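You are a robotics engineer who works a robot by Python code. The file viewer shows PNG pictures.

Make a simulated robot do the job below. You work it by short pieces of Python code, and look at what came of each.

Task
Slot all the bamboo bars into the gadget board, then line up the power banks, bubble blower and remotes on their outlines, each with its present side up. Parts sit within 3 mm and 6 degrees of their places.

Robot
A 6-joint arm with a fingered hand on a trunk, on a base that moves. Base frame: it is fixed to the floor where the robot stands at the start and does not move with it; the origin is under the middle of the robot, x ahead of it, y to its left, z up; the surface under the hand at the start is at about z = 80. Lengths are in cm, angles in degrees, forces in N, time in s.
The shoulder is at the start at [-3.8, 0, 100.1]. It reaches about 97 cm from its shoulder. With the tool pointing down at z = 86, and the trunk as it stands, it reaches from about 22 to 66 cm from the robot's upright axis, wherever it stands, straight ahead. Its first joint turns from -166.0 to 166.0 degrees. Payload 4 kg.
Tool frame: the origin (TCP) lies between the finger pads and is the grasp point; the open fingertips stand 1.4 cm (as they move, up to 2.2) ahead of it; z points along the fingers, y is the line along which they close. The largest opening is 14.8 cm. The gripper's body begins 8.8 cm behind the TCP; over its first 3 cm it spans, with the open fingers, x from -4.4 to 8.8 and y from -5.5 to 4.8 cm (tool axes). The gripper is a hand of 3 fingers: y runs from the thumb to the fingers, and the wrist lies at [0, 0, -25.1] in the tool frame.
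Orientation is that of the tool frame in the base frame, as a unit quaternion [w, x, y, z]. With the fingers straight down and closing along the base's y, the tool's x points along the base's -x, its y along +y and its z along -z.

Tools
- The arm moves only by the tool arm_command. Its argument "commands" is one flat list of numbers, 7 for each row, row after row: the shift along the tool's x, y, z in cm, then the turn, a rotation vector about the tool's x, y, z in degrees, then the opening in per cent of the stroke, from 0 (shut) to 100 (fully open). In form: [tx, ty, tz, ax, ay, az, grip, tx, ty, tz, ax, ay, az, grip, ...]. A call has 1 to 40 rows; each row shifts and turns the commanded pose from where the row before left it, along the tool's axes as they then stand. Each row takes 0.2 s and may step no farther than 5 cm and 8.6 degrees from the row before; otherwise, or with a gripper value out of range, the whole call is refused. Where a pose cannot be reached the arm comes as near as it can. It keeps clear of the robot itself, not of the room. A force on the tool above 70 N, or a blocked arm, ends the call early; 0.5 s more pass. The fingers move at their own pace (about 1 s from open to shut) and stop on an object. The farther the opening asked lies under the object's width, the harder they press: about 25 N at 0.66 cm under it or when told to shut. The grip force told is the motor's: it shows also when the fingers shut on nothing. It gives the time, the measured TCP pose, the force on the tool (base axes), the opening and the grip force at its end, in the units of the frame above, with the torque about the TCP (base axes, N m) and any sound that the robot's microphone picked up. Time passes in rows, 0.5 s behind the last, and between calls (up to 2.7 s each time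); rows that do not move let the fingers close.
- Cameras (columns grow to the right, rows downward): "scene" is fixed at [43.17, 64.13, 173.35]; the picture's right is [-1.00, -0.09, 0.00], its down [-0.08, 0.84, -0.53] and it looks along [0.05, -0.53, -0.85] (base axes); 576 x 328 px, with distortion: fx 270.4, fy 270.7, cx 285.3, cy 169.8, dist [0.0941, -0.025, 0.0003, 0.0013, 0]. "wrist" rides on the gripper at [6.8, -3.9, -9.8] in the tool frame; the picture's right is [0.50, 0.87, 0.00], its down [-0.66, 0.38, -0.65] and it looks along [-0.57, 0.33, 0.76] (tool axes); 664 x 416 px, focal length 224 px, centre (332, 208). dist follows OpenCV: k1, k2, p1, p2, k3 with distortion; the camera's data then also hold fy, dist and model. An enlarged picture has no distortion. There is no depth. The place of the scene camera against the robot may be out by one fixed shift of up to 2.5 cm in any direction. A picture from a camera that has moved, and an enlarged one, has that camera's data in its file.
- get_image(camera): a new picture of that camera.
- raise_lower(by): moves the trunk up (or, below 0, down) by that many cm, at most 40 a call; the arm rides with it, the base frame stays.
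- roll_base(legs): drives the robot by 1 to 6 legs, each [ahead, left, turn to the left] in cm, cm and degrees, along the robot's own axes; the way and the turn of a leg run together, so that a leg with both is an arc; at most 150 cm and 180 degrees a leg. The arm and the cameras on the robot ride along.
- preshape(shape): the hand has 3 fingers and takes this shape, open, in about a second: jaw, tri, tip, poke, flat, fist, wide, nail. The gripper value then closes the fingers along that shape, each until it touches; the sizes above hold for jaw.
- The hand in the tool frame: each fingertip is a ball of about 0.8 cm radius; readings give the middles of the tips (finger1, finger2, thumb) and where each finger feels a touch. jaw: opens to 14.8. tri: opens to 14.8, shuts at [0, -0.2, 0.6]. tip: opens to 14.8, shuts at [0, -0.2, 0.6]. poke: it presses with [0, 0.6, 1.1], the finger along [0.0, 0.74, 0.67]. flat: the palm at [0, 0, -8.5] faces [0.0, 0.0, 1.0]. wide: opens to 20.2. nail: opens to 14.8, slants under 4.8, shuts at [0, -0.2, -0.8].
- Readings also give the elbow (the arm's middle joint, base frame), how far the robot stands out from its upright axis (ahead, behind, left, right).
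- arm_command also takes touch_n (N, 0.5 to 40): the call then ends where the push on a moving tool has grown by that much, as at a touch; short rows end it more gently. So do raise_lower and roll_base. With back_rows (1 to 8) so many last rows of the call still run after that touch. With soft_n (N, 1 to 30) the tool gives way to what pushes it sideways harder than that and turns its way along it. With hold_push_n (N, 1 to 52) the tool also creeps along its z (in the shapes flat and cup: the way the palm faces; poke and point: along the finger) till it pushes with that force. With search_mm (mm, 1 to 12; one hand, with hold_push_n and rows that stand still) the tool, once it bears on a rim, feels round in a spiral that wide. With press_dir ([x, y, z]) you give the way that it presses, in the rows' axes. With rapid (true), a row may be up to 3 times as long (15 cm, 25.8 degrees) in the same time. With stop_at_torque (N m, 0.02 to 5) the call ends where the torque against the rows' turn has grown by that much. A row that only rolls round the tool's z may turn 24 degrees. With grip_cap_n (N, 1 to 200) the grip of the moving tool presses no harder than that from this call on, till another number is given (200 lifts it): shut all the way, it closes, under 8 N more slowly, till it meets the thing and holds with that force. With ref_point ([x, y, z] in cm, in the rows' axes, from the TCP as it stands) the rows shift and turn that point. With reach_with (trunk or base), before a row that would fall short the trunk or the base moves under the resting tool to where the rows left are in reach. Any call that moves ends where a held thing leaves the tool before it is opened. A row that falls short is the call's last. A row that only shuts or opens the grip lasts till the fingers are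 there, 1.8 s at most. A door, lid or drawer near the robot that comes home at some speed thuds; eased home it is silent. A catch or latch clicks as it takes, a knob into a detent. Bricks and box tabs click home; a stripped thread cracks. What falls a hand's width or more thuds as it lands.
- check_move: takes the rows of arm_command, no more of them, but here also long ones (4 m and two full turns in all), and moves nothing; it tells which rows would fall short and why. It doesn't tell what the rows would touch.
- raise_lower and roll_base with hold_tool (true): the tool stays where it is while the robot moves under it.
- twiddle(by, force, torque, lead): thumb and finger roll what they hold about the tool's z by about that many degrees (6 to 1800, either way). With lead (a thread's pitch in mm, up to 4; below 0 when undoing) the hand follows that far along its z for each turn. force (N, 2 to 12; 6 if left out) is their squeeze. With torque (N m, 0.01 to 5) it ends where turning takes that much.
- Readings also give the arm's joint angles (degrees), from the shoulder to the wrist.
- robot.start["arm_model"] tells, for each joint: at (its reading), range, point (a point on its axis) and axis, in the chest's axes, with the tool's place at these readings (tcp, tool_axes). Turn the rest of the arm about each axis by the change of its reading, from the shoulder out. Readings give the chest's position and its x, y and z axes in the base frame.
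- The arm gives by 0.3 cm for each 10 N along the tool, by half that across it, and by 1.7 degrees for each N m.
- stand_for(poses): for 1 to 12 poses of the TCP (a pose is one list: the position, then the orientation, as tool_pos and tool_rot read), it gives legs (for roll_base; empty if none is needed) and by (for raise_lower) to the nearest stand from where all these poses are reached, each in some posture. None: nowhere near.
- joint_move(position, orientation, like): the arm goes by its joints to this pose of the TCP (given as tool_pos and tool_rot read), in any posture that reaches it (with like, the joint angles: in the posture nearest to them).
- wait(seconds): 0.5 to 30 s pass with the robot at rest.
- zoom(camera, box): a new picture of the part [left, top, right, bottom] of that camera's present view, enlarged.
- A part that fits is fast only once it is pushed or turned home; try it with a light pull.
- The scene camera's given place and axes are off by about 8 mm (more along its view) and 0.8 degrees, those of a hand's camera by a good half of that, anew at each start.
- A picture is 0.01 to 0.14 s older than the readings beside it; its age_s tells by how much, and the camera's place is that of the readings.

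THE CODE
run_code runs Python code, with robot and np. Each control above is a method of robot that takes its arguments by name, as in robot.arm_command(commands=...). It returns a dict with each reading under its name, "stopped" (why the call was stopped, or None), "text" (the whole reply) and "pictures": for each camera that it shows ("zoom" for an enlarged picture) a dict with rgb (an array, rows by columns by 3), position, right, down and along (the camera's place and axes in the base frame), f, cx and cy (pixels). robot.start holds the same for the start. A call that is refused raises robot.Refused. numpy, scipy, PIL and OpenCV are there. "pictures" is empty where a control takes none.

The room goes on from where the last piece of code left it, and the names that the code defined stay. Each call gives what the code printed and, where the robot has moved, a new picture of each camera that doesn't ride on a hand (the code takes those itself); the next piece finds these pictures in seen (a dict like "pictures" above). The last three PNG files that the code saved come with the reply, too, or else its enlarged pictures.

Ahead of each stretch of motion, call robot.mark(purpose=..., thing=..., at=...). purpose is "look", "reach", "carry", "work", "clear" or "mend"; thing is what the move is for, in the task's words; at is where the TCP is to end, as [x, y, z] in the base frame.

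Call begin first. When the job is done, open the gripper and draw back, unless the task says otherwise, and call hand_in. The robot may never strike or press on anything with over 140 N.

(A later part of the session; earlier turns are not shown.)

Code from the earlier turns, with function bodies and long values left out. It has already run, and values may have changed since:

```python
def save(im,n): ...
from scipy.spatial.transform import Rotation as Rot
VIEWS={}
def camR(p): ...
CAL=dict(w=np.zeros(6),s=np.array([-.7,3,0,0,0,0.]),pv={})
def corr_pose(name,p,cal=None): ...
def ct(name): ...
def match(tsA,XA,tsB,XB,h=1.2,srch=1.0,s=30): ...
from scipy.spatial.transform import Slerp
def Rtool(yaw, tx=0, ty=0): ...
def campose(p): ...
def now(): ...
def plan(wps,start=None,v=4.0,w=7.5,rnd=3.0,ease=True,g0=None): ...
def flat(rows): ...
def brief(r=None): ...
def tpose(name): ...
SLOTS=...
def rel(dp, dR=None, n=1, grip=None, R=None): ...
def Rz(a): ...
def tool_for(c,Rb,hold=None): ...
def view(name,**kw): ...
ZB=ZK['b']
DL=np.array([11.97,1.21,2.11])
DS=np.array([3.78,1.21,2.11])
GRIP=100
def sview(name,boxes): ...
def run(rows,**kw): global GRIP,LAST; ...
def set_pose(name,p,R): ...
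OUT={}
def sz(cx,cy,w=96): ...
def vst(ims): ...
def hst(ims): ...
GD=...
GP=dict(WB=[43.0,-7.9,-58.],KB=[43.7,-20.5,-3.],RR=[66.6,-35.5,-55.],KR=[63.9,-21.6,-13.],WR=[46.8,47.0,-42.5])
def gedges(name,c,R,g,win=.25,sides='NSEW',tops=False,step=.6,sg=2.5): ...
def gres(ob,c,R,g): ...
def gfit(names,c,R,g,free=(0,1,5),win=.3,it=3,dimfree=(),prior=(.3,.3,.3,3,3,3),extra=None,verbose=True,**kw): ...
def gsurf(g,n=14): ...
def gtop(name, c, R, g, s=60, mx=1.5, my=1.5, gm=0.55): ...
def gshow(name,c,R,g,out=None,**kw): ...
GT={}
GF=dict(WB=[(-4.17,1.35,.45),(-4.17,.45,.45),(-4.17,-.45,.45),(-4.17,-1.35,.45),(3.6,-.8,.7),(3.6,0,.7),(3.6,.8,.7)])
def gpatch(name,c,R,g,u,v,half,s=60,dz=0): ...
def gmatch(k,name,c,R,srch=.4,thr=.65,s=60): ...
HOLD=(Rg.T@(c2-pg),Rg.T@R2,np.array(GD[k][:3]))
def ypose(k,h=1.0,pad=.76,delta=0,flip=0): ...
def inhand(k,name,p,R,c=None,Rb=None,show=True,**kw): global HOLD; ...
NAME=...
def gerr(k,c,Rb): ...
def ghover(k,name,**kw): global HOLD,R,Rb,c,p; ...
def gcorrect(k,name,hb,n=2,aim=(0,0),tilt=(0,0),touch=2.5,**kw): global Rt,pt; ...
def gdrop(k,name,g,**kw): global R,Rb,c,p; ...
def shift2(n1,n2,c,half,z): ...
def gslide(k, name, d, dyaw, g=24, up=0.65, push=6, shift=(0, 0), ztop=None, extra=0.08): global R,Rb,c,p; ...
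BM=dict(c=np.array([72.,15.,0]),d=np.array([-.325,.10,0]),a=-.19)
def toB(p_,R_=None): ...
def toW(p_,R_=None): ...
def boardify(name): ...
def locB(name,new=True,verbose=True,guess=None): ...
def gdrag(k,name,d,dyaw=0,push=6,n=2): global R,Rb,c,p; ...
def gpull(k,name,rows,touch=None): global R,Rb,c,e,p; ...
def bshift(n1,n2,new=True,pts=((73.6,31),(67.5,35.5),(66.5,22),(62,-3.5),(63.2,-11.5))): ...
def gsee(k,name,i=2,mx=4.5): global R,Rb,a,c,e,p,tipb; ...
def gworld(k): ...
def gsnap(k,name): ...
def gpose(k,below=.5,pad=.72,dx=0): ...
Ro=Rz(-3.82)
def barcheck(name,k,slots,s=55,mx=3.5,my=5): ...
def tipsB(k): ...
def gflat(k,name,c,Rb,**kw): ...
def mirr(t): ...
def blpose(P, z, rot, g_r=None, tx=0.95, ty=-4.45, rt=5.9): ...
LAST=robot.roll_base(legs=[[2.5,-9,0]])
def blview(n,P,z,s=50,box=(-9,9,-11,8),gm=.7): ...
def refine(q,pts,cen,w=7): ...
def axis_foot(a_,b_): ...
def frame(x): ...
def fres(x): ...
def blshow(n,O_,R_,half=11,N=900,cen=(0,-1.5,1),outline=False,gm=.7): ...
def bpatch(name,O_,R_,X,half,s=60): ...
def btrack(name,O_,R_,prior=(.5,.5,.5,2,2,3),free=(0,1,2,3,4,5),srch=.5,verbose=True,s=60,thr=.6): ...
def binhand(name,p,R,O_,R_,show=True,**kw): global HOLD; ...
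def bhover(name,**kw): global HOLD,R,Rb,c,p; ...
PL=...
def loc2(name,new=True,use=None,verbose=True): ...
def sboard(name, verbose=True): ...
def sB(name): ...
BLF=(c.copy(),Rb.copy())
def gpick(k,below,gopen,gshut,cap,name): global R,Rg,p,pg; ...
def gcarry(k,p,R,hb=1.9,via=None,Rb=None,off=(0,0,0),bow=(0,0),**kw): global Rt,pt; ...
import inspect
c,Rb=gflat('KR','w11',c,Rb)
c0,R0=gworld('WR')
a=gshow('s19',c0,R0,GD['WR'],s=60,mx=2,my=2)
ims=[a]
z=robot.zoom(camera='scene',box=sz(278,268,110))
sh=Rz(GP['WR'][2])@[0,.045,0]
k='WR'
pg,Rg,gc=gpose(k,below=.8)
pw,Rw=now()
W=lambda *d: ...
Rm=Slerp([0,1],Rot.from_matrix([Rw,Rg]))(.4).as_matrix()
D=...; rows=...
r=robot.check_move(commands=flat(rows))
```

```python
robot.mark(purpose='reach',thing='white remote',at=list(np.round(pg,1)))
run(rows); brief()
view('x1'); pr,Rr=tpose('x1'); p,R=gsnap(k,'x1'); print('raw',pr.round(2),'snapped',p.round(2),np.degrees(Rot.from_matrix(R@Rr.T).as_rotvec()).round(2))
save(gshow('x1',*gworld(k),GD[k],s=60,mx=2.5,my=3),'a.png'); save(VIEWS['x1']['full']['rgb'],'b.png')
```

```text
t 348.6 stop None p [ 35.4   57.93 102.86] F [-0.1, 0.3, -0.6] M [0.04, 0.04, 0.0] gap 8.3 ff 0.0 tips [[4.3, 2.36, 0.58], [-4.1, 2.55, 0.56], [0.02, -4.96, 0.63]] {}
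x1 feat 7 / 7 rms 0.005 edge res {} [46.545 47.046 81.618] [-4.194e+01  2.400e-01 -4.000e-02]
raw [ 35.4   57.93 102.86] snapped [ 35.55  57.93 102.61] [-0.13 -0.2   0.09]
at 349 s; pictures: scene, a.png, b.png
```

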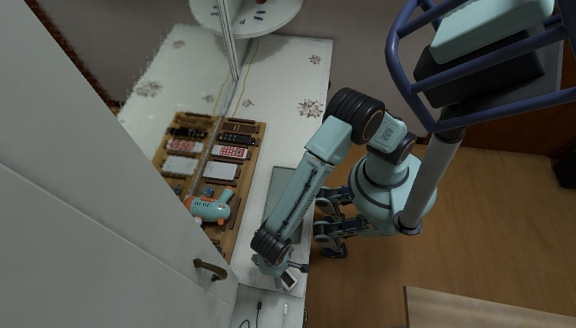

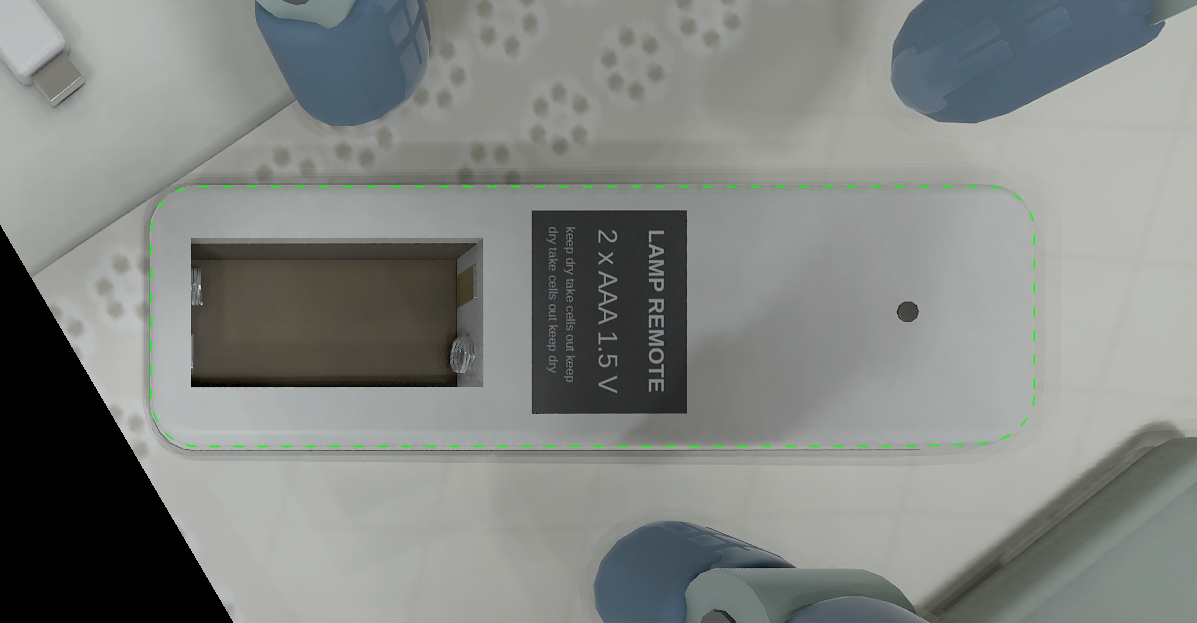

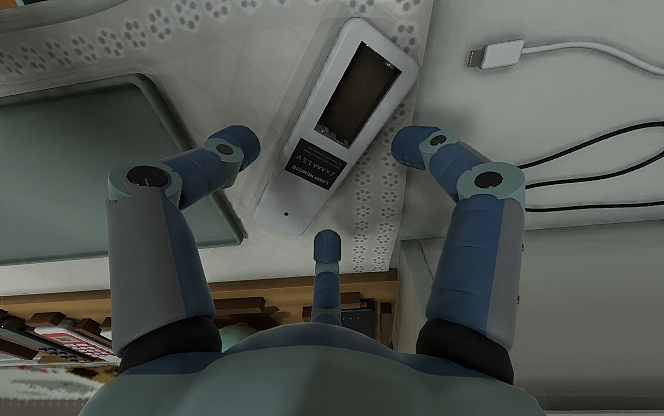

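```python
print(LAST['text']); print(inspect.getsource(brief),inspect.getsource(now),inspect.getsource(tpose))
print(VIEWS['x1']['full']['position'],VIEWS['x1']['full']['along'], ct('x1')[0]['position'], D[-1])
```

```text
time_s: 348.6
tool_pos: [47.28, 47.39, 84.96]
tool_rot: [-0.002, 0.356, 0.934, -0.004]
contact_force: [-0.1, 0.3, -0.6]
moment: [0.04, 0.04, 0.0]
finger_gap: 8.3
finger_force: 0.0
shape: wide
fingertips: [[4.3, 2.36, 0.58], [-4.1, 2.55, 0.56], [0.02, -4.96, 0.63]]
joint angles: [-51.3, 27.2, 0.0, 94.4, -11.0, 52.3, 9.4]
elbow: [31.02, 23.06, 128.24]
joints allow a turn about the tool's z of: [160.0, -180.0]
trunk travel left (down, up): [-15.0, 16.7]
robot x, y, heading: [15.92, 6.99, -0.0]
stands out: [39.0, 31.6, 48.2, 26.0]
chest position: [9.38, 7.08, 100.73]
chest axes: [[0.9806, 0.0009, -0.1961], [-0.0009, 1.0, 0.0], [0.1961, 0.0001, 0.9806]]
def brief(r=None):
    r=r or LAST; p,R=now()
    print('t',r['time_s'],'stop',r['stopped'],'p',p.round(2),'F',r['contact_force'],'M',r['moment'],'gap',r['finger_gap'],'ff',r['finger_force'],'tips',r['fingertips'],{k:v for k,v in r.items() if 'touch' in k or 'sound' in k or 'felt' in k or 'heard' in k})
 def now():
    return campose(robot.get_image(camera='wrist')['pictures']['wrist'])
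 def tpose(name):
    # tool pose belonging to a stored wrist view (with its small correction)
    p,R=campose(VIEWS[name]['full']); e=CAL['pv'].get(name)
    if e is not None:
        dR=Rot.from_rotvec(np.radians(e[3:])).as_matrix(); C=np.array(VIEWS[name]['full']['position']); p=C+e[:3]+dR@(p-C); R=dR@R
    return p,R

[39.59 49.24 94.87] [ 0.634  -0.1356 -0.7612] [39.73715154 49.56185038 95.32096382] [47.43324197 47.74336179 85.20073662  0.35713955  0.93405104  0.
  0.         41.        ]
at 349 s; pictures: none, as the robot has not moved
```

```python
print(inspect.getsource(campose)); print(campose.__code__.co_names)
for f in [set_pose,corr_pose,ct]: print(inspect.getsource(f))
import types
mine={'c0','R0','c1','R1','g1','W','a','sh','z','ims','r','im','d1','d2','d3','Rm','pw','Rw','f','n','s_','q','nm','pr','Rr','D','rows','gc'}
def names(co):
    s=set(co.co_names)
    for x in co.co_consts:
        if isinstance(x,types.CodeType): s|=names(x)
    return s
for nm_,fn in list(globals().items()):
    if isinstance(fn,types.FunctionType) and fn.__globals__ is globals():
        u=names(fn.__code__)&mine
        if u: print(nm_,u)
```

```text
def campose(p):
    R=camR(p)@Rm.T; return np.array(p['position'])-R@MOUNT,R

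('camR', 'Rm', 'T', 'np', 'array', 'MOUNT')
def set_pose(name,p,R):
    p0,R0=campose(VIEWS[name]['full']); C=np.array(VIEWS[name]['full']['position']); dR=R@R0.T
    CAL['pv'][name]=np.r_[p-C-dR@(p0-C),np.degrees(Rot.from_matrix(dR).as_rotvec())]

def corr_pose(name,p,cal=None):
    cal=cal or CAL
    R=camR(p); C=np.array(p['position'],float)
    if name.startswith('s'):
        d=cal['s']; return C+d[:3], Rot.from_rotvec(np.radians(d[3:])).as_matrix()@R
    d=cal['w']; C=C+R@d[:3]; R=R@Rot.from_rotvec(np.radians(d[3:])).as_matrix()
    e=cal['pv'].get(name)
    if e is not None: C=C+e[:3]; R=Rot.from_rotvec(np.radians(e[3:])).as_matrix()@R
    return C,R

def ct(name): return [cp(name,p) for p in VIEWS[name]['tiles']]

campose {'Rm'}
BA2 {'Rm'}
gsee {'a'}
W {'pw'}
at 349 s; pictures: none, as the robot has not moved
```

```python
Rm=Rw.T@camR(VIEWS['w11']['full']); print(Rm.round(4)); print(campose(VIEWS['w11']['full'])[0]-pw)
CAL['pv'].pop('x1',None)
pr,Rr=tpose('x1'); p,R=gsnap(k,'x1'); print('raw',pr.round(2),'snapped',p.round(2),np.degrees(Rot.from_matrix(R@Rr.T).as_rotvec()).round(2)); print(pg)
cw,Rbw=gworld(k)
save(vst([gshow('x1',cw,Rbw,GD[k],s=70,mx=1,my=1),gshow('s19',cw,Rbw,GD[k],s=70,mx=1,my=1),gshow('p2',cw,Rbw,GD[k],s=70,mx=1,my=1)]),'a.png')
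for nm in('x1','s19','p2'):
    ob=gedges(nm,cw,Rbw,GD[k],.2); rr=gres(ob,cw,Rbw,GD[k])
    print(nm,{s_:np.round(np.percentile([x for x,o in zip(rr,ob) if o[0]==s_],[20,50,80]),3).tolist() for s_ in 'NSEW' if any(o[0]==s_ for o in ob)})
```

```text
[[ 5.057e-01 -6.520e-01 -5.649e-01]
 [ 8.627e-01  3.825e-01  3.308e-01]
 [ 4.000e-04 -6.546e-01  7.560e-01]]
[ 3.67148001e-01 -1.69542925e-01 -1.42108547e-14]
x1 feat 7 / 7 rms 0.005 edge res {} [46.545 47.046 81.618] [-4.194e+01  2.400e-01 -4.000e-02]
raw [47.18 47.56 85.05] snapped [47.4  47.54 84.86] [-0.13 -0.2   0.09]
[47.43324197 47.74336179 82.20073662]
x1 {'N': [-0.005, 0.052, 0.114], 'S': [0.018, 0.02, 0.02], 'E': [0.045, 0.052, 0.055], 'W': [0.03, 0.032, 0.072]}
s19 {'N': [-0.068, -0.058, -0.053], 'S': [-0.051, 0.015, 0.041], 'E': [0.04, 0.045, 0.045], 'W': [0.031, 0.035, 0.04]}
p2 {'N': [-0.187, -0.185, -0.167], 'S': [-0.06, 0.01, 0.01], 'E': [0.091, 0.095, 0.095], 'W': [-0.04, -0.04, -0.007]}
at 349 s; pictures: a.png
```

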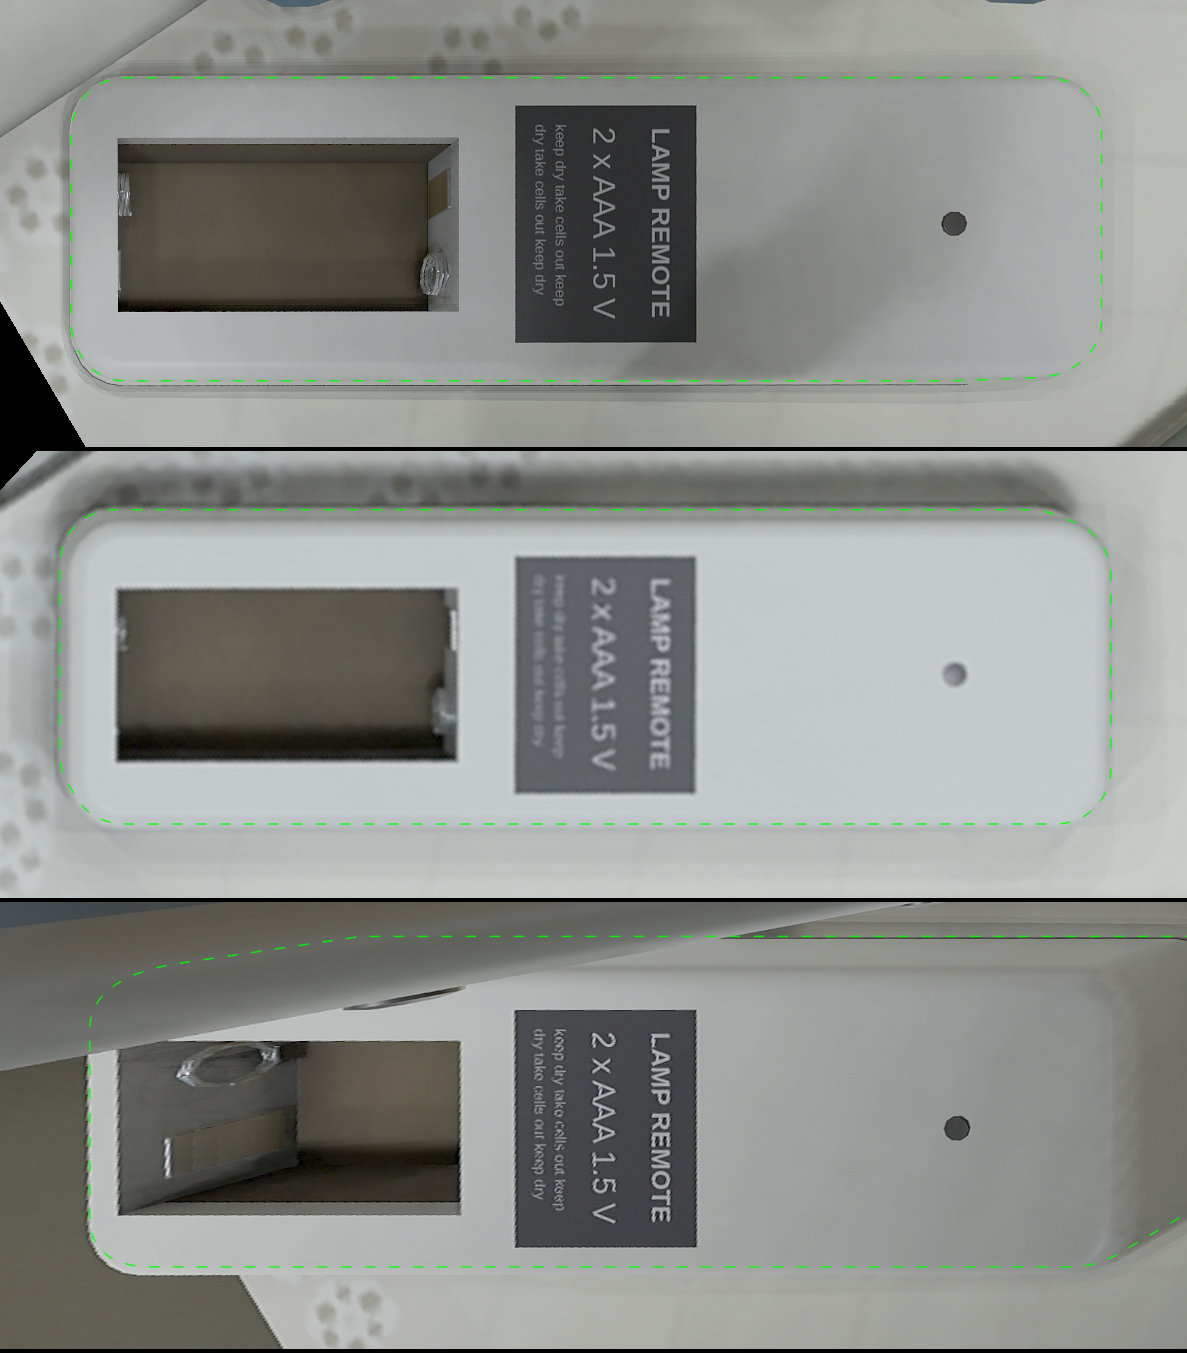

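```python
Rm=Rw.T@Rz(BM['a'])@camR(VIEWS['w11']['full']); print(Rm.round(4)); print(toW(campose(VIEWS['w11']['full'])[0])-pw)
CAL['pv'].pop('x1',None)
pr,Rr=tpose('x1'); p,R=gsnap(k,'x1'); print('raw',pr.round(2),'snapped',p.round(2),np.degrees(Rot.from_matrix(R@Rr.T).as_rotvec()).round(2)); print(pg, np.degrees(Rot.from_matrix(Rg@R.T).as_rotvec()).round(2))
def crop(nm,x,y,hw=1.2,s=200):
    im=gshow(nm,cw,Rbw,GD[k],s=s,mx=2.5,my=1.5); L=GD[k][0]/2+2.5; Wd=GD[k][1]/2+1.5
    u=int((x+L)*s); v=int((Wd-y)*s); h=int(hw*s); return im[max(0,v-h):v+h,u-h:u+h]
save(vst([hst([crop('x1',-7.3,1.6),crop('s19',-7.3,1.6),crop('p2',-7.3,-1.6)]),hst([crop('x1',7.3,1.6),crop('s19',7.3,1.6),crop('p2',8.4,1.6)])]),'a.png')
```

```text
[[ 0.5    -0.6551 -0.5665]
 [ 0.866   0.3782  0.327 ]
 [ 0.     -0.6541  0.7564]]
[ 1.42108547e-14  1.42108547e-14 -2.84217094e-14]
x1 feat 7 / 7 rms 0.005 edge res {} [46.545 47.046 81.618] [-4.194e+01  2.400e-01 -4.000e-02]
raw [47.19 47.6  85.05] snapped [47.42 47.59 84.87] [-0.13 -0.2   0.09]
[47.43324197 47.74336179 82.20073662] [ 0.4  -0.29 -0.29]
at 349 s; pictures: a.png
```

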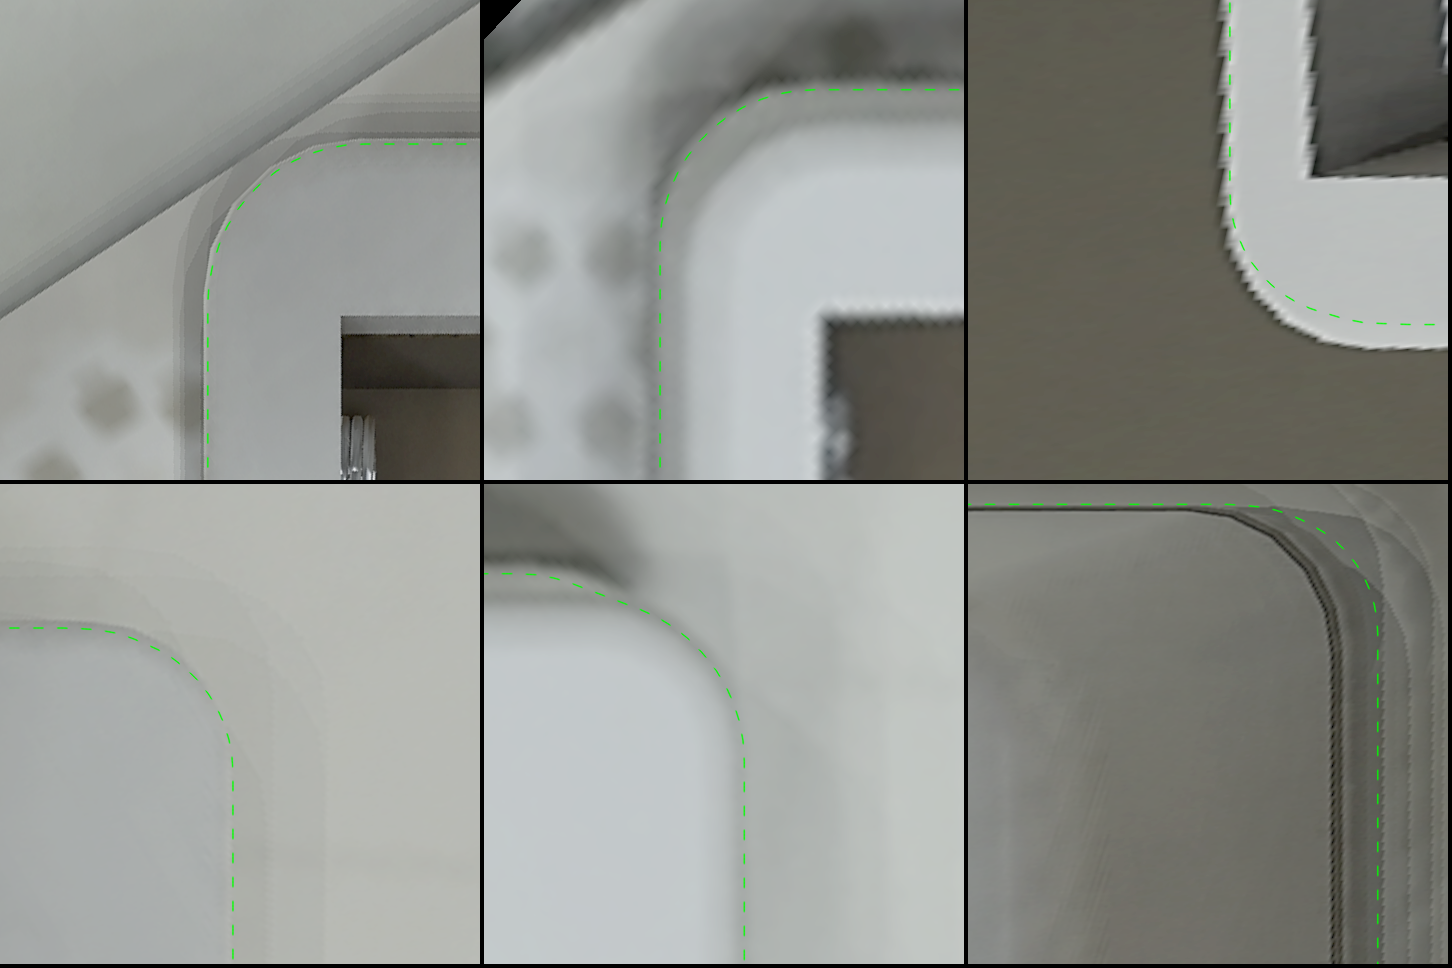

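```python
GT[k]=('x1',*gworld(k)); GD[k][1]=4.42
robot.mark(purpose='reach',thing='white remote',at=list(np.round(pg,1)))
ok=gpick(k,.8,41,22,9,'x2'); print(ok); print(LAST['text'])
```

```text
t 350.2 stop None p [47.27 47.83 82.28] F [0.4, -0.2, -0.4] M [0.0, 0.04, -0.03] gap 8.3 ff 0.0 tips [[4.3, 2.36, 0.58], [-4.1, 2.55, 0.56], [0.02, -4.96, 0.63]] {}
t 352.1 stop None p [47.26 47.84 82.29] F [0.1, -0.2, 1.0] M [0.03, 0.02, -0.02] gap 5.8 ff 8.6 tips [[2.82, 1.74, 0.53], [-2.79, 1.7, 0.51], [0.08, -3.9, 0.6]] {'touch': [[2.67, 1.04, 0.52], [-2.79, 1.1, 0.5], [-0.02, -3.27, 0.53]]}
x2 feat 7 / 7 rms 0.001 edge res {} [46.637 46.916 81.425] [-41.1    0.     0.59]
in tool [ 0.041 -1.154  0.776] turn [0.59 0.   0.75] top at tool z -0.19
True
time_s: 352.1
tool_pos: [47.24, 47.6, 82.35]
tool_rot: [0.0, 0.356, 0.934, 0.002]
contact_force: [0.1, -0.2, 1.0]
mean force: [-0.12, 0.16, 0.07]
moment: [0.03, 0.02, -0.02]
finger_gap: 5.8
finger_force: 8.6
shape: wide
fingertips: [[2.82, 1.74, 0.53], [-2.79, 1.7, 0.51], [0.08, -3.9, 0.6]]
touch: [[2.67, 1.04, 0.52], [-2.79, 1.1, 0.5], [-0.02, -3.27, 0.53]]
joint angles: [-51.0, 29.3, 0.0, 95.9, -11.6, 48.0, 9.9]
elbow: [31.79, 24.07, 127.54]
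joints allow a turn about the tool's z of: [160.0, -180.0]
trunk travel left (down, up): [-15.0, 16.7]
robot x, y, heading: [15.92, 6.99, -0.0]
stands out: [38.3, 31.6, 47.5, 26.0]
chest position: [9.38, 7.08, 100.73]
chest axes: [[0.9806, 0.0009, -0.196], [-0.0009, 1.0, 0.0], [0.196, 0.0002, 0.9806]]
at 352 s; pictures: scene, a.png
```

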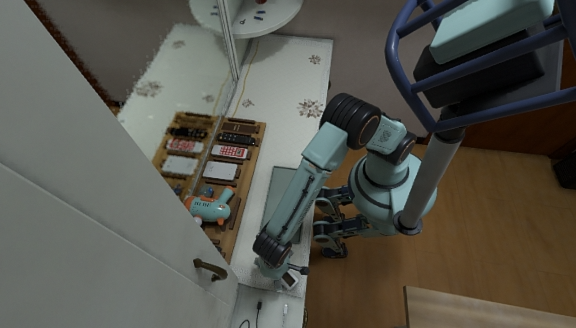

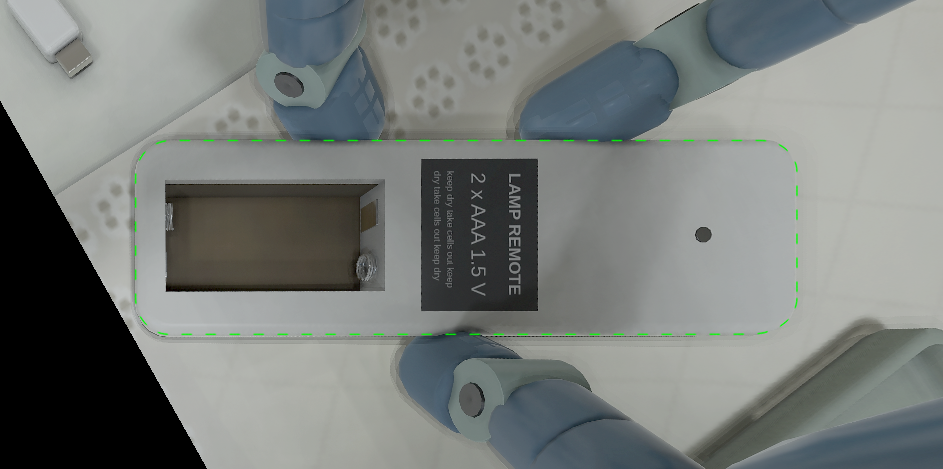

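```python
pt,Rt=tool_for(np.r_[OUT[k][:2],ZB+1.1+GD[k][2]/2],Rz(-3.82))
robot.mark(purpose='carry',thing='white remote',at=list(np.round(toW(pt),1)))
run(rel([0,0,.5],n=1,R=R)+rel([0,0,1.5],n=2,R=R)); brief()
p=p+[0,0,2.0]; H0=HOLD; inhand(k,'x3',p,R); print(LAST['touch'])
```

```text
t 353.3 stop None p [47.28 47.76 84.43] F [0.7, -0.8, 0.1] M [-0.01, -0.03, -0.01] gap 5.46 ff 8.5 tips [[2.33, 1.45, 0.43], [-2.41, 1.47, 0.48], [-0.04, -4.01, 0.59]] {'touch': [[2.32, 0.94, 0.67], [-2.39, 1.02, 0.47], [0.01, -3.44, 0.5]]}
x3 feat 7 / 7 rms 0.001 edge res {} [46.597 46.812 83.408] [-41.9    0.5    0.84]
in tool [ 1.000e-03 -1.258e+00  7.930e-01] turn [ 0.25  0.49 -0.81] top at tool z -0.18
[[2.32, 0.94, 0.67], [-2.39, 1.02, 0.47], [0.01, -3.44, 0.5]]
at 353 s; pictures: scene, a.png
```

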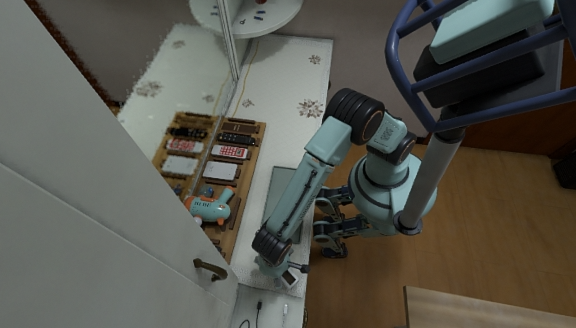

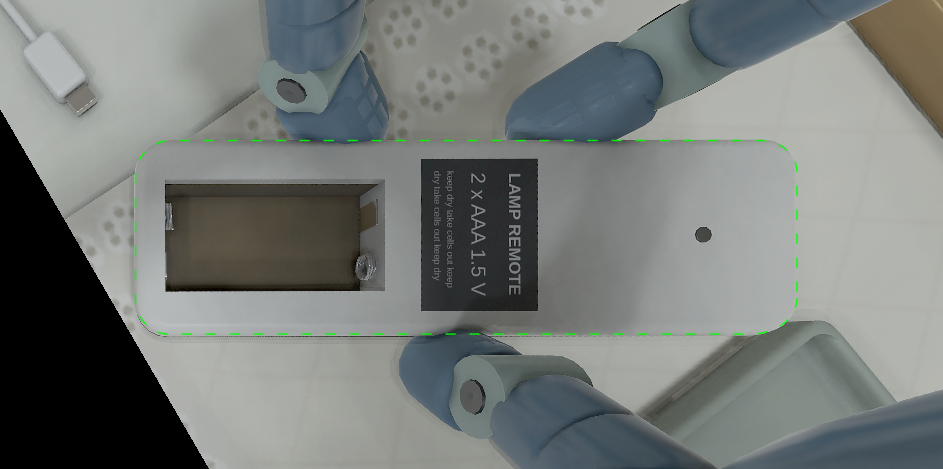

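```python
r_=robot.wait(seconds=.5); print(r_['time_s'],r_['fingertips'],r_['finger_gap'],r_['finger_force'],r_['touch'])
inhand(k,'x4',p,R,show=False)
pB,RB=toB(p,R)
pt,Rt=tool_for(np.r_[OUT[k][:2],ZB+1.9+GD[k][2]/2]+Ro@[0,.05,0],Rz(-3.82)); print(pt,pB)
Rmid=lambda t: Slerp([0,1],Rot.from_matrix([RB,Rt]))(t).as_matrix()
top=pt[2]+1.5
rows,D=plan([(pB+[0,-.5,1.5],RB,GRIP,1.5),(np.array([52,28,top+.5]),Rmid(.4),GRIP),(np.array([56.5,6,top+.5]),Rmid(.85),GRIP),(np.r_[pt[:2]+[-1.2,.6],top],Rt,GRIP),(pt,Rt,GRIP,1.2)],start=(pB,RB),rnd=2,v=3.5)
print(len(rows),robot.check_move(commands=flat(rows))['text'])
for d_ in D:
    R_=Rot.from_quat(d_[3:7]).as_matrix(); cc=d_[:3]+R_@HOLD[0]; RR_=R_@HOLD[1]; e=cc+RR_@[7.5,2.2,-.97]
    print(d_[:3].round(1),'far-left-bottom corner',e.round(1),round(e[2]-ZB,1))
```

```text
353.9 [[2.2, 1.43, 0.38], [-2.46, 1.54, 0.39], [-0.04, -4.01, 0.59]] 5.51 9.0 [[2.28, 0.99, 0.59], [-2.34, 0.98, 0.4], [-0.07, -3.39, 0.58]]
x4 feat 7 / 7 rms 0.001 edge res {} [46.591 46.782 83.421] [-42.21   0.06   1.13]
in tool [-0.014 -1.284  0.78 ] turn [ 0.29 -0.44 -0.3 ] top at tool z -0.19
[70.26695443 -8.98270362 85.4754698 ] [47.4076741  47.47715301 84.20073662]
22 every row is in reach
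fingertips at the last pose, as now bent (base frame): [[67.6, -7.4, 85.0], [72.2, -7.7, 85.0], [69.4, -13.0, 84.9]]
[47.4 47.5 84.2] far-left-bottom corner [53.6 43.2 82.5] 0.6
[47.4 47.3 84.8] far-left-bottom corner [53.6 42.9 83.1] 1.3
[47.7 45.8 85.8] far-left-bottom corner [54.  41.6 84.1] 2.2
[48.5 42.5 86.1] far-left-bottom corner [55.  38.6 84.4] 2.6
[49.3 39.3 86.4] far-left-bottom corner [55.9 35.7 84.7] 2.9
[50.1 36.  86.7] far-left-bottom corner [56.9 32.7 85. ] 3.2
[50.9 32.7 87. ] far-left-bottom corner [57.8 29.7 85.3] 3.5
[51.6 29.5 87.3] far-left-bottom corner [58.7 26.8 85.6] 3.8
[52.4 26.2 87.5] far-left-bottom corner [59.6 23.8 85.8] 3.9
[53.  22.9 87.5] far-left-bottom corner [60.3 20.8 85.8] 3.9
[53.7 19.6 87.5] far-left-bottom corner [61.1 17.8 85.8] 3.9
[54.4 16.2 87.5] far-left-bottom corner [61.9 14.8 85.8] 3.9
[55.1 12.9 87.5] far-left-bottom corner [62.6 11.9 85.8] 3.9
[55.8  9.6 87.5] far-left-bottom corner [63.3  8.9 85.8] 3.9
[56.6  6.4 87.5] far-left-bottom corner [64.2  6.  85.8] 3.9
[58.5  3.7 87.4] far-left-bottom corner [66.1  3.4 85.7] 3.8
[60.8  1.1 87.3] far-left-bottom corner [68.3  1.  85.6] 3.7
[63.  -1.4 87.2] far-left-bottom corner [70.6 -1.4 85.5] 3.6
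[65.2 -4.  87.1] far-left-bottom corner [72.8 -3.8 85.4] 3.6
[67.4 -6.5 87. ] far-left-bottom corner [75.  -6.2 85.3] 3.5
[69.2 -8.4 86.7] far-left-bottom corner [76.8 -8.  85. ] 3.1
[69.9 -8.8 85.9] far-left-bottom corner [77.5 -8.4 84.2] 2.3
[70.3 -9.  85.5] far-left-bottom corner [77.8 -8.6 83.8] 1.9
at 354 s; pictures: scene, 6370_zoom.png, 6371_zoom.png, 6372_zoom.png
```

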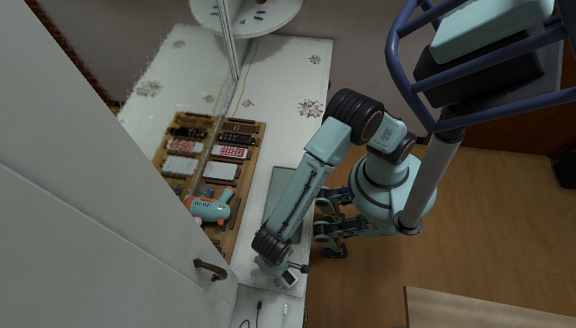

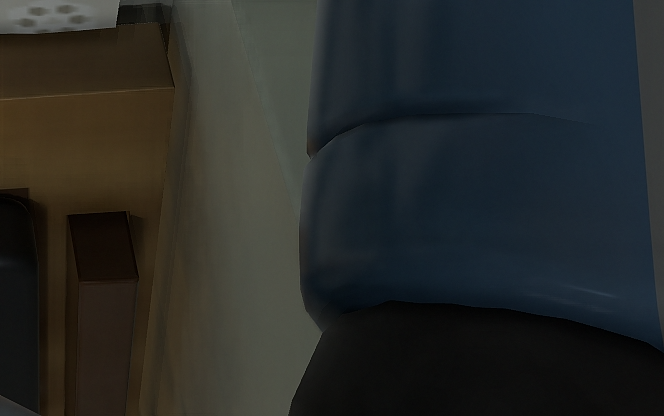

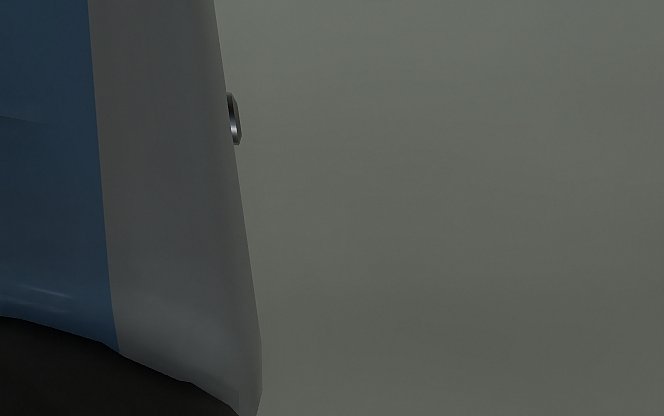

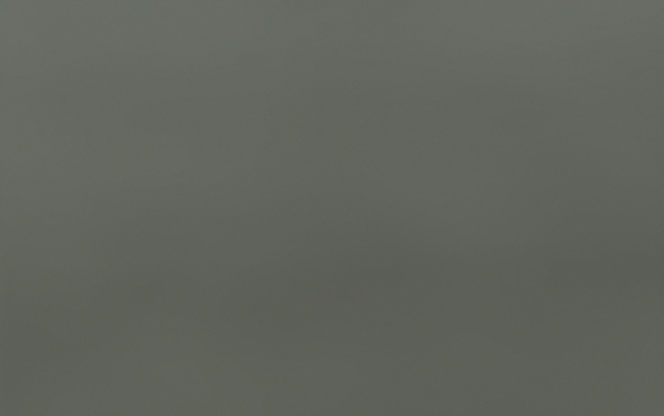

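```python
robot.mark(purpose='carry',thing='white remote',at=list(np.round(toW(pt)-[0,0,.8],1)))
run(rows); brief()
ghover(k,'x5'); print(tipsB(k)); save(VIEWS['x5']['full']['rgb'],'b.png')
```

```text
t 358.6 stop None p [69.67 -9.04 85.49] F [0.2, 0.4, -0.1] M [0.03, 0.0, 0.0] gap 5.25 ff 8.8 tips [[1.83, 1.52, 0.23], [-2.04, 1.61, 0.35], [-0.05, -3.85, 0.57]] {'touch': [[1.76, 1.08, 0.62], [-1.95, 1.12, 0.26], [0.1, -3.41, 0.6]]}
x5 {'WB': 4, 'KR': 9, 'RR': 4} corr [-0.103 -0.035  0.025  0.067  0.181  0.043] res {'WB': [0.014, -0.002], 'KR': [-0.004, 0.009], 'RR': [-0.005, -0.022]}
track [-0.387 -0.199  0.018] [ 0.42  0.14 -0.08]
x5 feat 7 / 7 rms 0.001 edge res {} [ 69.848 -10.368  84.382] [-3.98  4.01  0.79]
in tool [-0.044 -1.172  1.126]
WR off (along, left, up) [-0.349 -0.06   1.561] turn [ 0.79  4.01 -0.16]
[array([-2.23,  2.63,  3.4 ]), array([1.64, 2.74, 3.27]), array([-0.33, -2.73,  3.12])]
at 359 s; pictures: scene, a.png, b.png
```

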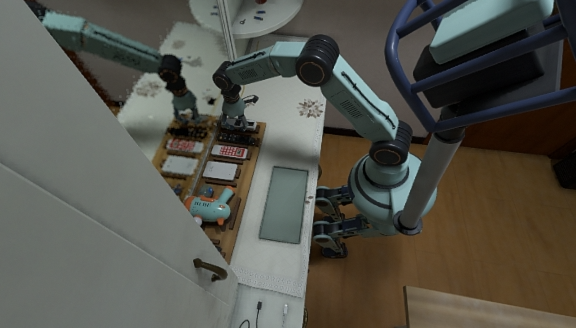

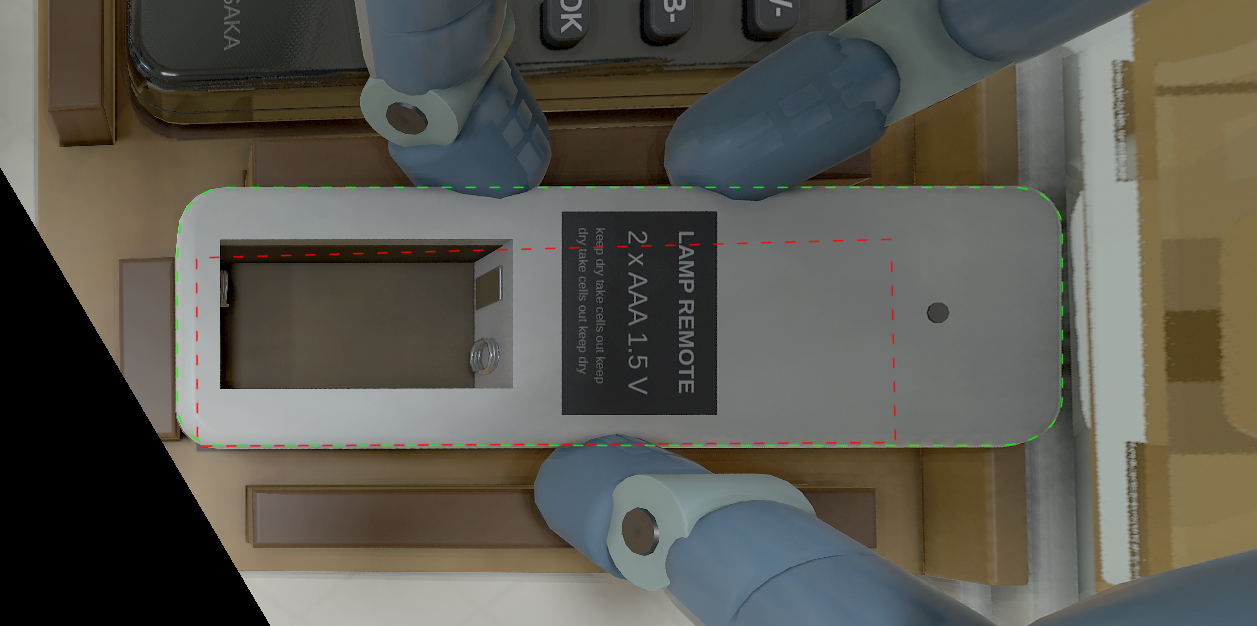

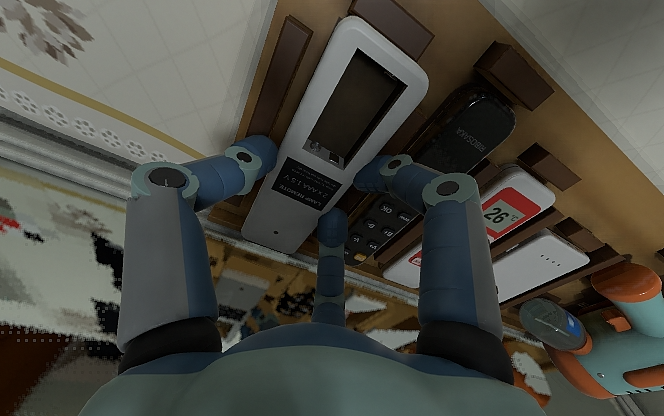

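```python
aim=np.array([.08,.07]); e,a_=gerr(k,c,Rb)
d=Ro@np.r_[aim-e[:2],0]
run(rel(d+[0,0,-.2],n=1,R=R)+rel([0,0,-.6],n=2,R=R),touch_n=3); brief()
ghover(k,'x6'); print(tipsB(k)); e,a_=gerr(k,c,Rb)
if np.linalg.norm(e[:2]-aim)<.11 and e[2]>.15:
    gdrop(k,'x7',38); c,Rb=gflat(k,'x7',c,Rb); print(tipsB(k))
```

```text
WR off (along, left, up) [-0.349 -0.06   1.561] turn [ 0.79  4.01 -0.16]
t 359.5 stop None p [70.05 -8.84 84.73] F [-0.4, 0.9, -1.1] M [-0.01, 0.01, -0.01] gap 5.23 ff 9.6 tips [[1.85, 1.45, 0.38], [-2.07, 1.52, 0.34], [-0.05, -3.85, 0.57]] {'touch': [[1.91, 1.0, 0.71], [-1.99, 1.01, 0.31], [-0.02, -3.37, 0.64]]}
x6 {'WB': 4, 'KR': 9, 'RR': 5} corr [-0.024 -0.141  0.064  0.163  0.206 -0.036] res {'WB': [0.012, -0.004], 'KR': [-0.002, 0.011], 'RR': [-0.007, -0.018]}
track [ 0.077 -0.093 -0.694] [ 0.35  0.03 -0.07]
x6 feat 7 / 7 rms 0.001 edge res {} [ 70.304 -10.291  83.67 ] [-3.94  3.94  0.46]
in tool [-0.035 -1.2    1.128]
WR off (along, left, up) [0.101 0.046 0.849] turn [ 0.46  3.94 -0.12]
[array([-1.8 ,  2.7 ,  2.53]), array([2.12, 2.79, 2.57]), array([ 0.13, -2.6 ,  2.41])]
WR off (along, left, up) [0.101 0.046 0.849] turn [ 0.46  3.94 -0.12]
t 361.0 stop None p [70.12 -8.87 84.77] F [1.0, 0.0, 3.4] M [0.13, 0.16, -0.02] gap 7.64 ff 0.1 tips [[4.0, 2.26, 0.52], [-4.09, 2.34, 0.65], [-0.01, -4.53, 0.58]] {'touch': [[4.04, 2.36, 1.47], None, None]}
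x7 {'WB': 4, 'KR': 10, 'RR': 2} corr [ 0.035 -0.126  0.082  0.089  0.065  0.12 ] res {'WB': [0.012, -0.005], 'KR': [-0.007, 0.006], 'RR': [0.01, -0.017]}
x7 feat 7 / 7 rms 0.002 edge res {} [ 70.178 -10.326  82.931] [-3.31  0.08 -0.01]
WR off (along, left, up) [-0.022  0.003  0.11 ] turn [-0.01  0.08  0.51]
x7 feat 7 / 7 rms 0.011 edge res {} [ 70.251 -10.309  82.821] [-3.33  0.    0.  ]
WR off (along, left, up) [0.05  0.024 0.   ] turn [0.   0.   0.49]
[array([-3.82,  3.47,  2.47]), array([4.27, 3.61, 2.32]), array([ 0.25, -3.29,  2.48])]
at 361 s; pictures: scene, a.png
```

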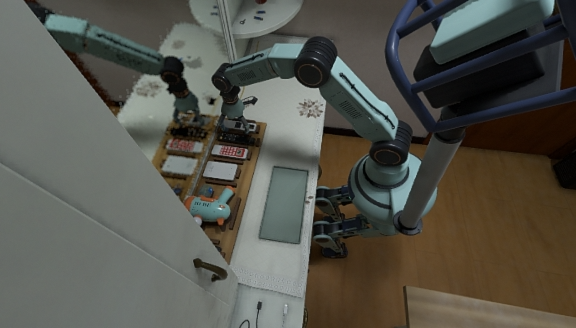

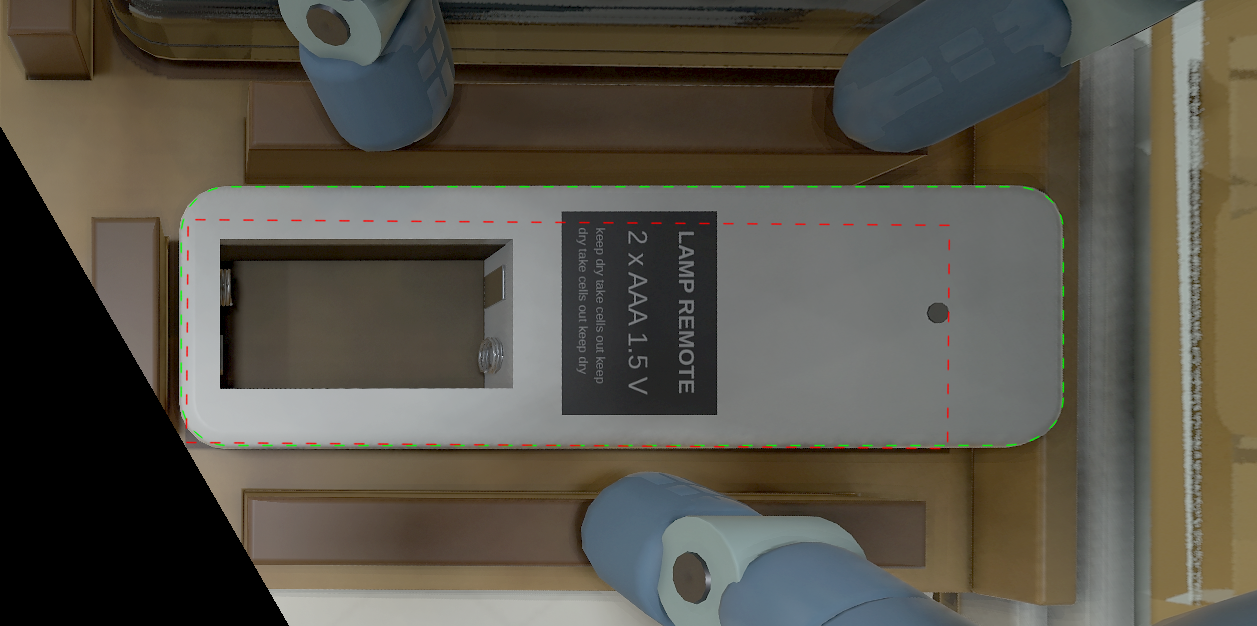

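```python
PL['WR']=(c,Rb); print(LAST['text'][-300:])
sview('s20',[sz(212,205),sz(228,175),sz(232,135),sz(212,208,64)]); sboard('s20'); sB('s20')
for k_ in('WB','KB','RR'):
    try: gflat(k_,'s20',*PL[k_])
    except Exception as ex: print(k_,ex)
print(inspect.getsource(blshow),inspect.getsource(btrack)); print(OUT['BL'],BLF)
save(blshow('s20',*BLF,outline=True),'a.png')
```

```text
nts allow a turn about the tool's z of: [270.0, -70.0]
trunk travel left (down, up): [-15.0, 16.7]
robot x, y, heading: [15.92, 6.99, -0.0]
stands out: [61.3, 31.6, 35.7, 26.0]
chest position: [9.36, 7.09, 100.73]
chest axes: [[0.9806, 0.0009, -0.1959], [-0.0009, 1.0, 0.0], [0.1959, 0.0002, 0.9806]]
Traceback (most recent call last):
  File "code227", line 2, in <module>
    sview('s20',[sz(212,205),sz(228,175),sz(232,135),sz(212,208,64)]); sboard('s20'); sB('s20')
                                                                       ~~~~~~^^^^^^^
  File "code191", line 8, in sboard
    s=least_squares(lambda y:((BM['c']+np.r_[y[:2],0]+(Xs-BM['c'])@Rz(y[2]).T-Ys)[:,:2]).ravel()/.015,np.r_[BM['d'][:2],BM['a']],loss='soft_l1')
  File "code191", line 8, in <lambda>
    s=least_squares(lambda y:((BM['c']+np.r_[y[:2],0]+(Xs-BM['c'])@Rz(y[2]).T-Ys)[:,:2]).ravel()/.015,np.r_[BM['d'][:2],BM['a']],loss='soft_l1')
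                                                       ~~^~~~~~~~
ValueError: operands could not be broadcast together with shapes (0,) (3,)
at 361 s; pictures: 6513_zoom.png, 6514_zoom.png, 6515_zoom.png
```

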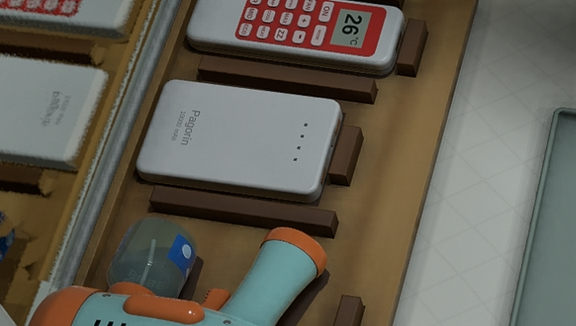

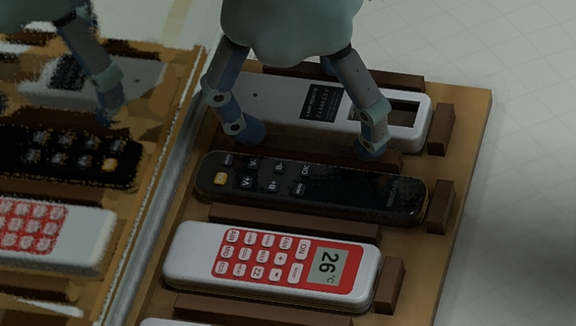

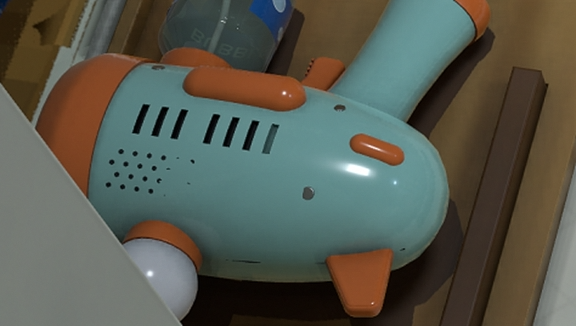

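```python
print(list(SLOTS.keys()))
sB('s20')
pts=[]
for n_,s_ in SLOTS.items():
    dd=DL if n_[0]=='L' else DS
    for sg_ in(-1,1): pts.append((n_,np.r_[s_[:2],ZB+1.32]+Rz(s_[2])@[sg_*dd[0]/2,0,0]))
for ref in('s17','s16','s15'):
    out=[]
    for n_,X in pts:
        try: Y,sc=match(ct(ref),X,ct('s20'),X,h=.8,srch=.4)
        except Exception as ex: continue
        if Y is not None and sc>.93: out.append((n_,(Y-X)[:2].round(3).tolist()))
    print(ref,out)
for k_ in('WB','KB','RR','KR','WR'):
    try: gflat(k_,'s20',*PL[k_])
    except Exception as ex: print(k_,ex)
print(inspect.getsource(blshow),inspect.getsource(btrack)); print(OUT['BL'],BLF)
save(blshow('s20',*BLF,outline=True),'a.png')
```

```text
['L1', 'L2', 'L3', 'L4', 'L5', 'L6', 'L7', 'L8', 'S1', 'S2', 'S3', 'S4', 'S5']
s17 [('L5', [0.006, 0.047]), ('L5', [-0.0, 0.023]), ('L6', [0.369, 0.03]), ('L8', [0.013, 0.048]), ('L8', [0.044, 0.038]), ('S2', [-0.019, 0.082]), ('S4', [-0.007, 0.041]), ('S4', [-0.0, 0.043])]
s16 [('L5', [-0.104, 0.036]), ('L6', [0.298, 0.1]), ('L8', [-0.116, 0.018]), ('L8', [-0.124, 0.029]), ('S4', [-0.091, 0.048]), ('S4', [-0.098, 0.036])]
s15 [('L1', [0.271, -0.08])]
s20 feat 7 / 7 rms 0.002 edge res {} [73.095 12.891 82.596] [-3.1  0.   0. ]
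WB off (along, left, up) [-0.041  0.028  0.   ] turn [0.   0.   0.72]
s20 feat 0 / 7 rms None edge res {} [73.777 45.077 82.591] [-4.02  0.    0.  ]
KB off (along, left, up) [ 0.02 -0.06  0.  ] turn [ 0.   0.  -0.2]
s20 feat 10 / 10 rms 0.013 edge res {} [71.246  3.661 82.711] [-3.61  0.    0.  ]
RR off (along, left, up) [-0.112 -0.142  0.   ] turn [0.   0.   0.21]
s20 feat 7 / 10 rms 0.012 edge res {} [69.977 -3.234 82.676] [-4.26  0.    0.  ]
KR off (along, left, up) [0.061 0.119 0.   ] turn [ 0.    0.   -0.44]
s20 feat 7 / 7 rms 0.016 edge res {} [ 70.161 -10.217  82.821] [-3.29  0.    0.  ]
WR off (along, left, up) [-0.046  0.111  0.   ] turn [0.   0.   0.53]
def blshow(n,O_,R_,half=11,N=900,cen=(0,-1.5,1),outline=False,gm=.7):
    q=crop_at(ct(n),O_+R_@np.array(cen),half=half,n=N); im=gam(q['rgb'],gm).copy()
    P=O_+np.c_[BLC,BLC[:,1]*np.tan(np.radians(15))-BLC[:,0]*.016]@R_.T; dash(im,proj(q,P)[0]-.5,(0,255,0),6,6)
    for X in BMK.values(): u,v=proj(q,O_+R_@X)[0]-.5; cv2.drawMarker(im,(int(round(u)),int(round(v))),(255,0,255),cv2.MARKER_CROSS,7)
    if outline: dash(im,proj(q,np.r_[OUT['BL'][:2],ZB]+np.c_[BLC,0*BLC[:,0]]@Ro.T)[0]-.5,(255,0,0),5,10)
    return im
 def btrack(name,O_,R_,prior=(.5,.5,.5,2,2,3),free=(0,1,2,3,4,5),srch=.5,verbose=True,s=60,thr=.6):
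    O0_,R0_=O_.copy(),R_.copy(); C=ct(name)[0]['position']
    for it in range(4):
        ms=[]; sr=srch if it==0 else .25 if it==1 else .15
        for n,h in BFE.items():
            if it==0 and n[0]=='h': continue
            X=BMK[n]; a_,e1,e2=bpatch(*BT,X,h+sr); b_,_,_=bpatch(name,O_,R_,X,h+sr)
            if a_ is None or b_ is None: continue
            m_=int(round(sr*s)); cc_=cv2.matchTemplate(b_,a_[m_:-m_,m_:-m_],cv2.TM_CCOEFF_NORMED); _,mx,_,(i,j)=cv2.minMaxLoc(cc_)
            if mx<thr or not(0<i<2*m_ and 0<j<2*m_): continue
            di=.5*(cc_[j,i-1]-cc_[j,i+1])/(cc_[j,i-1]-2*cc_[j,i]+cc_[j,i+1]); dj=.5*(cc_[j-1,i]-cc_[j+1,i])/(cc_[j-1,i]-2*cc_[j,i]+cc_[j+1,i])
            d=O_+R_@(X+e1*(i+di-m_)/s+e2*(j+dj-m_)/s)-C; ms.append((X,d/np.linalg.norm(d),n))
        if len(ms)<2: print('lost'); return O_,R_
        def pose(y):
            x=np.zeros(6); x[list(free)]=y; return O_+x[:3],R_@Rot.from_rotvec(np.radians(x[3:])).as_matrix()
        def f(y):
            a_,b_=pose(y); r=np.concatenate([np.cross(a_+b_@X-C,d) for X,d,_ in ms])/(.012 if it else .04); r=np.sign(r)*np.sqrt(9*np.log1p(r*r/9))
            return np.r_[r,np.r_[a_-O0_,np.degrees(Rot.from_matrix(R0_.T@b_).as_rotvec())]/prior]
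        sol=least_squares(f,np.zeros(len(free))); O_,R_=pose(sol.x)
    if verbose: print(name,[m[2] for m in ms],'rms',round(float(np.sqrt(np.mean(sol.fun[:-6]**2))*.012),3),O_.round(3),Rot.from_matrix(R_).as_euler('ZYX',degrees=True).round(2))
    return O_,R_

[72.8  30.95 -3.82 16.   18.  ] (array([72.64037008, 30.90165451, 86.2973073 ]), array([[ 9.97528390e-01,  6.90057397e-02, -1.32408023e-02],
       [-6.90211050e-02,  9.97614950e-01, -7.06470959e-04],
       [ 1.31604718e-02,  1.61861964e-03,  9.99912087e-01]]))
at 361 s; pictures: a.png
```

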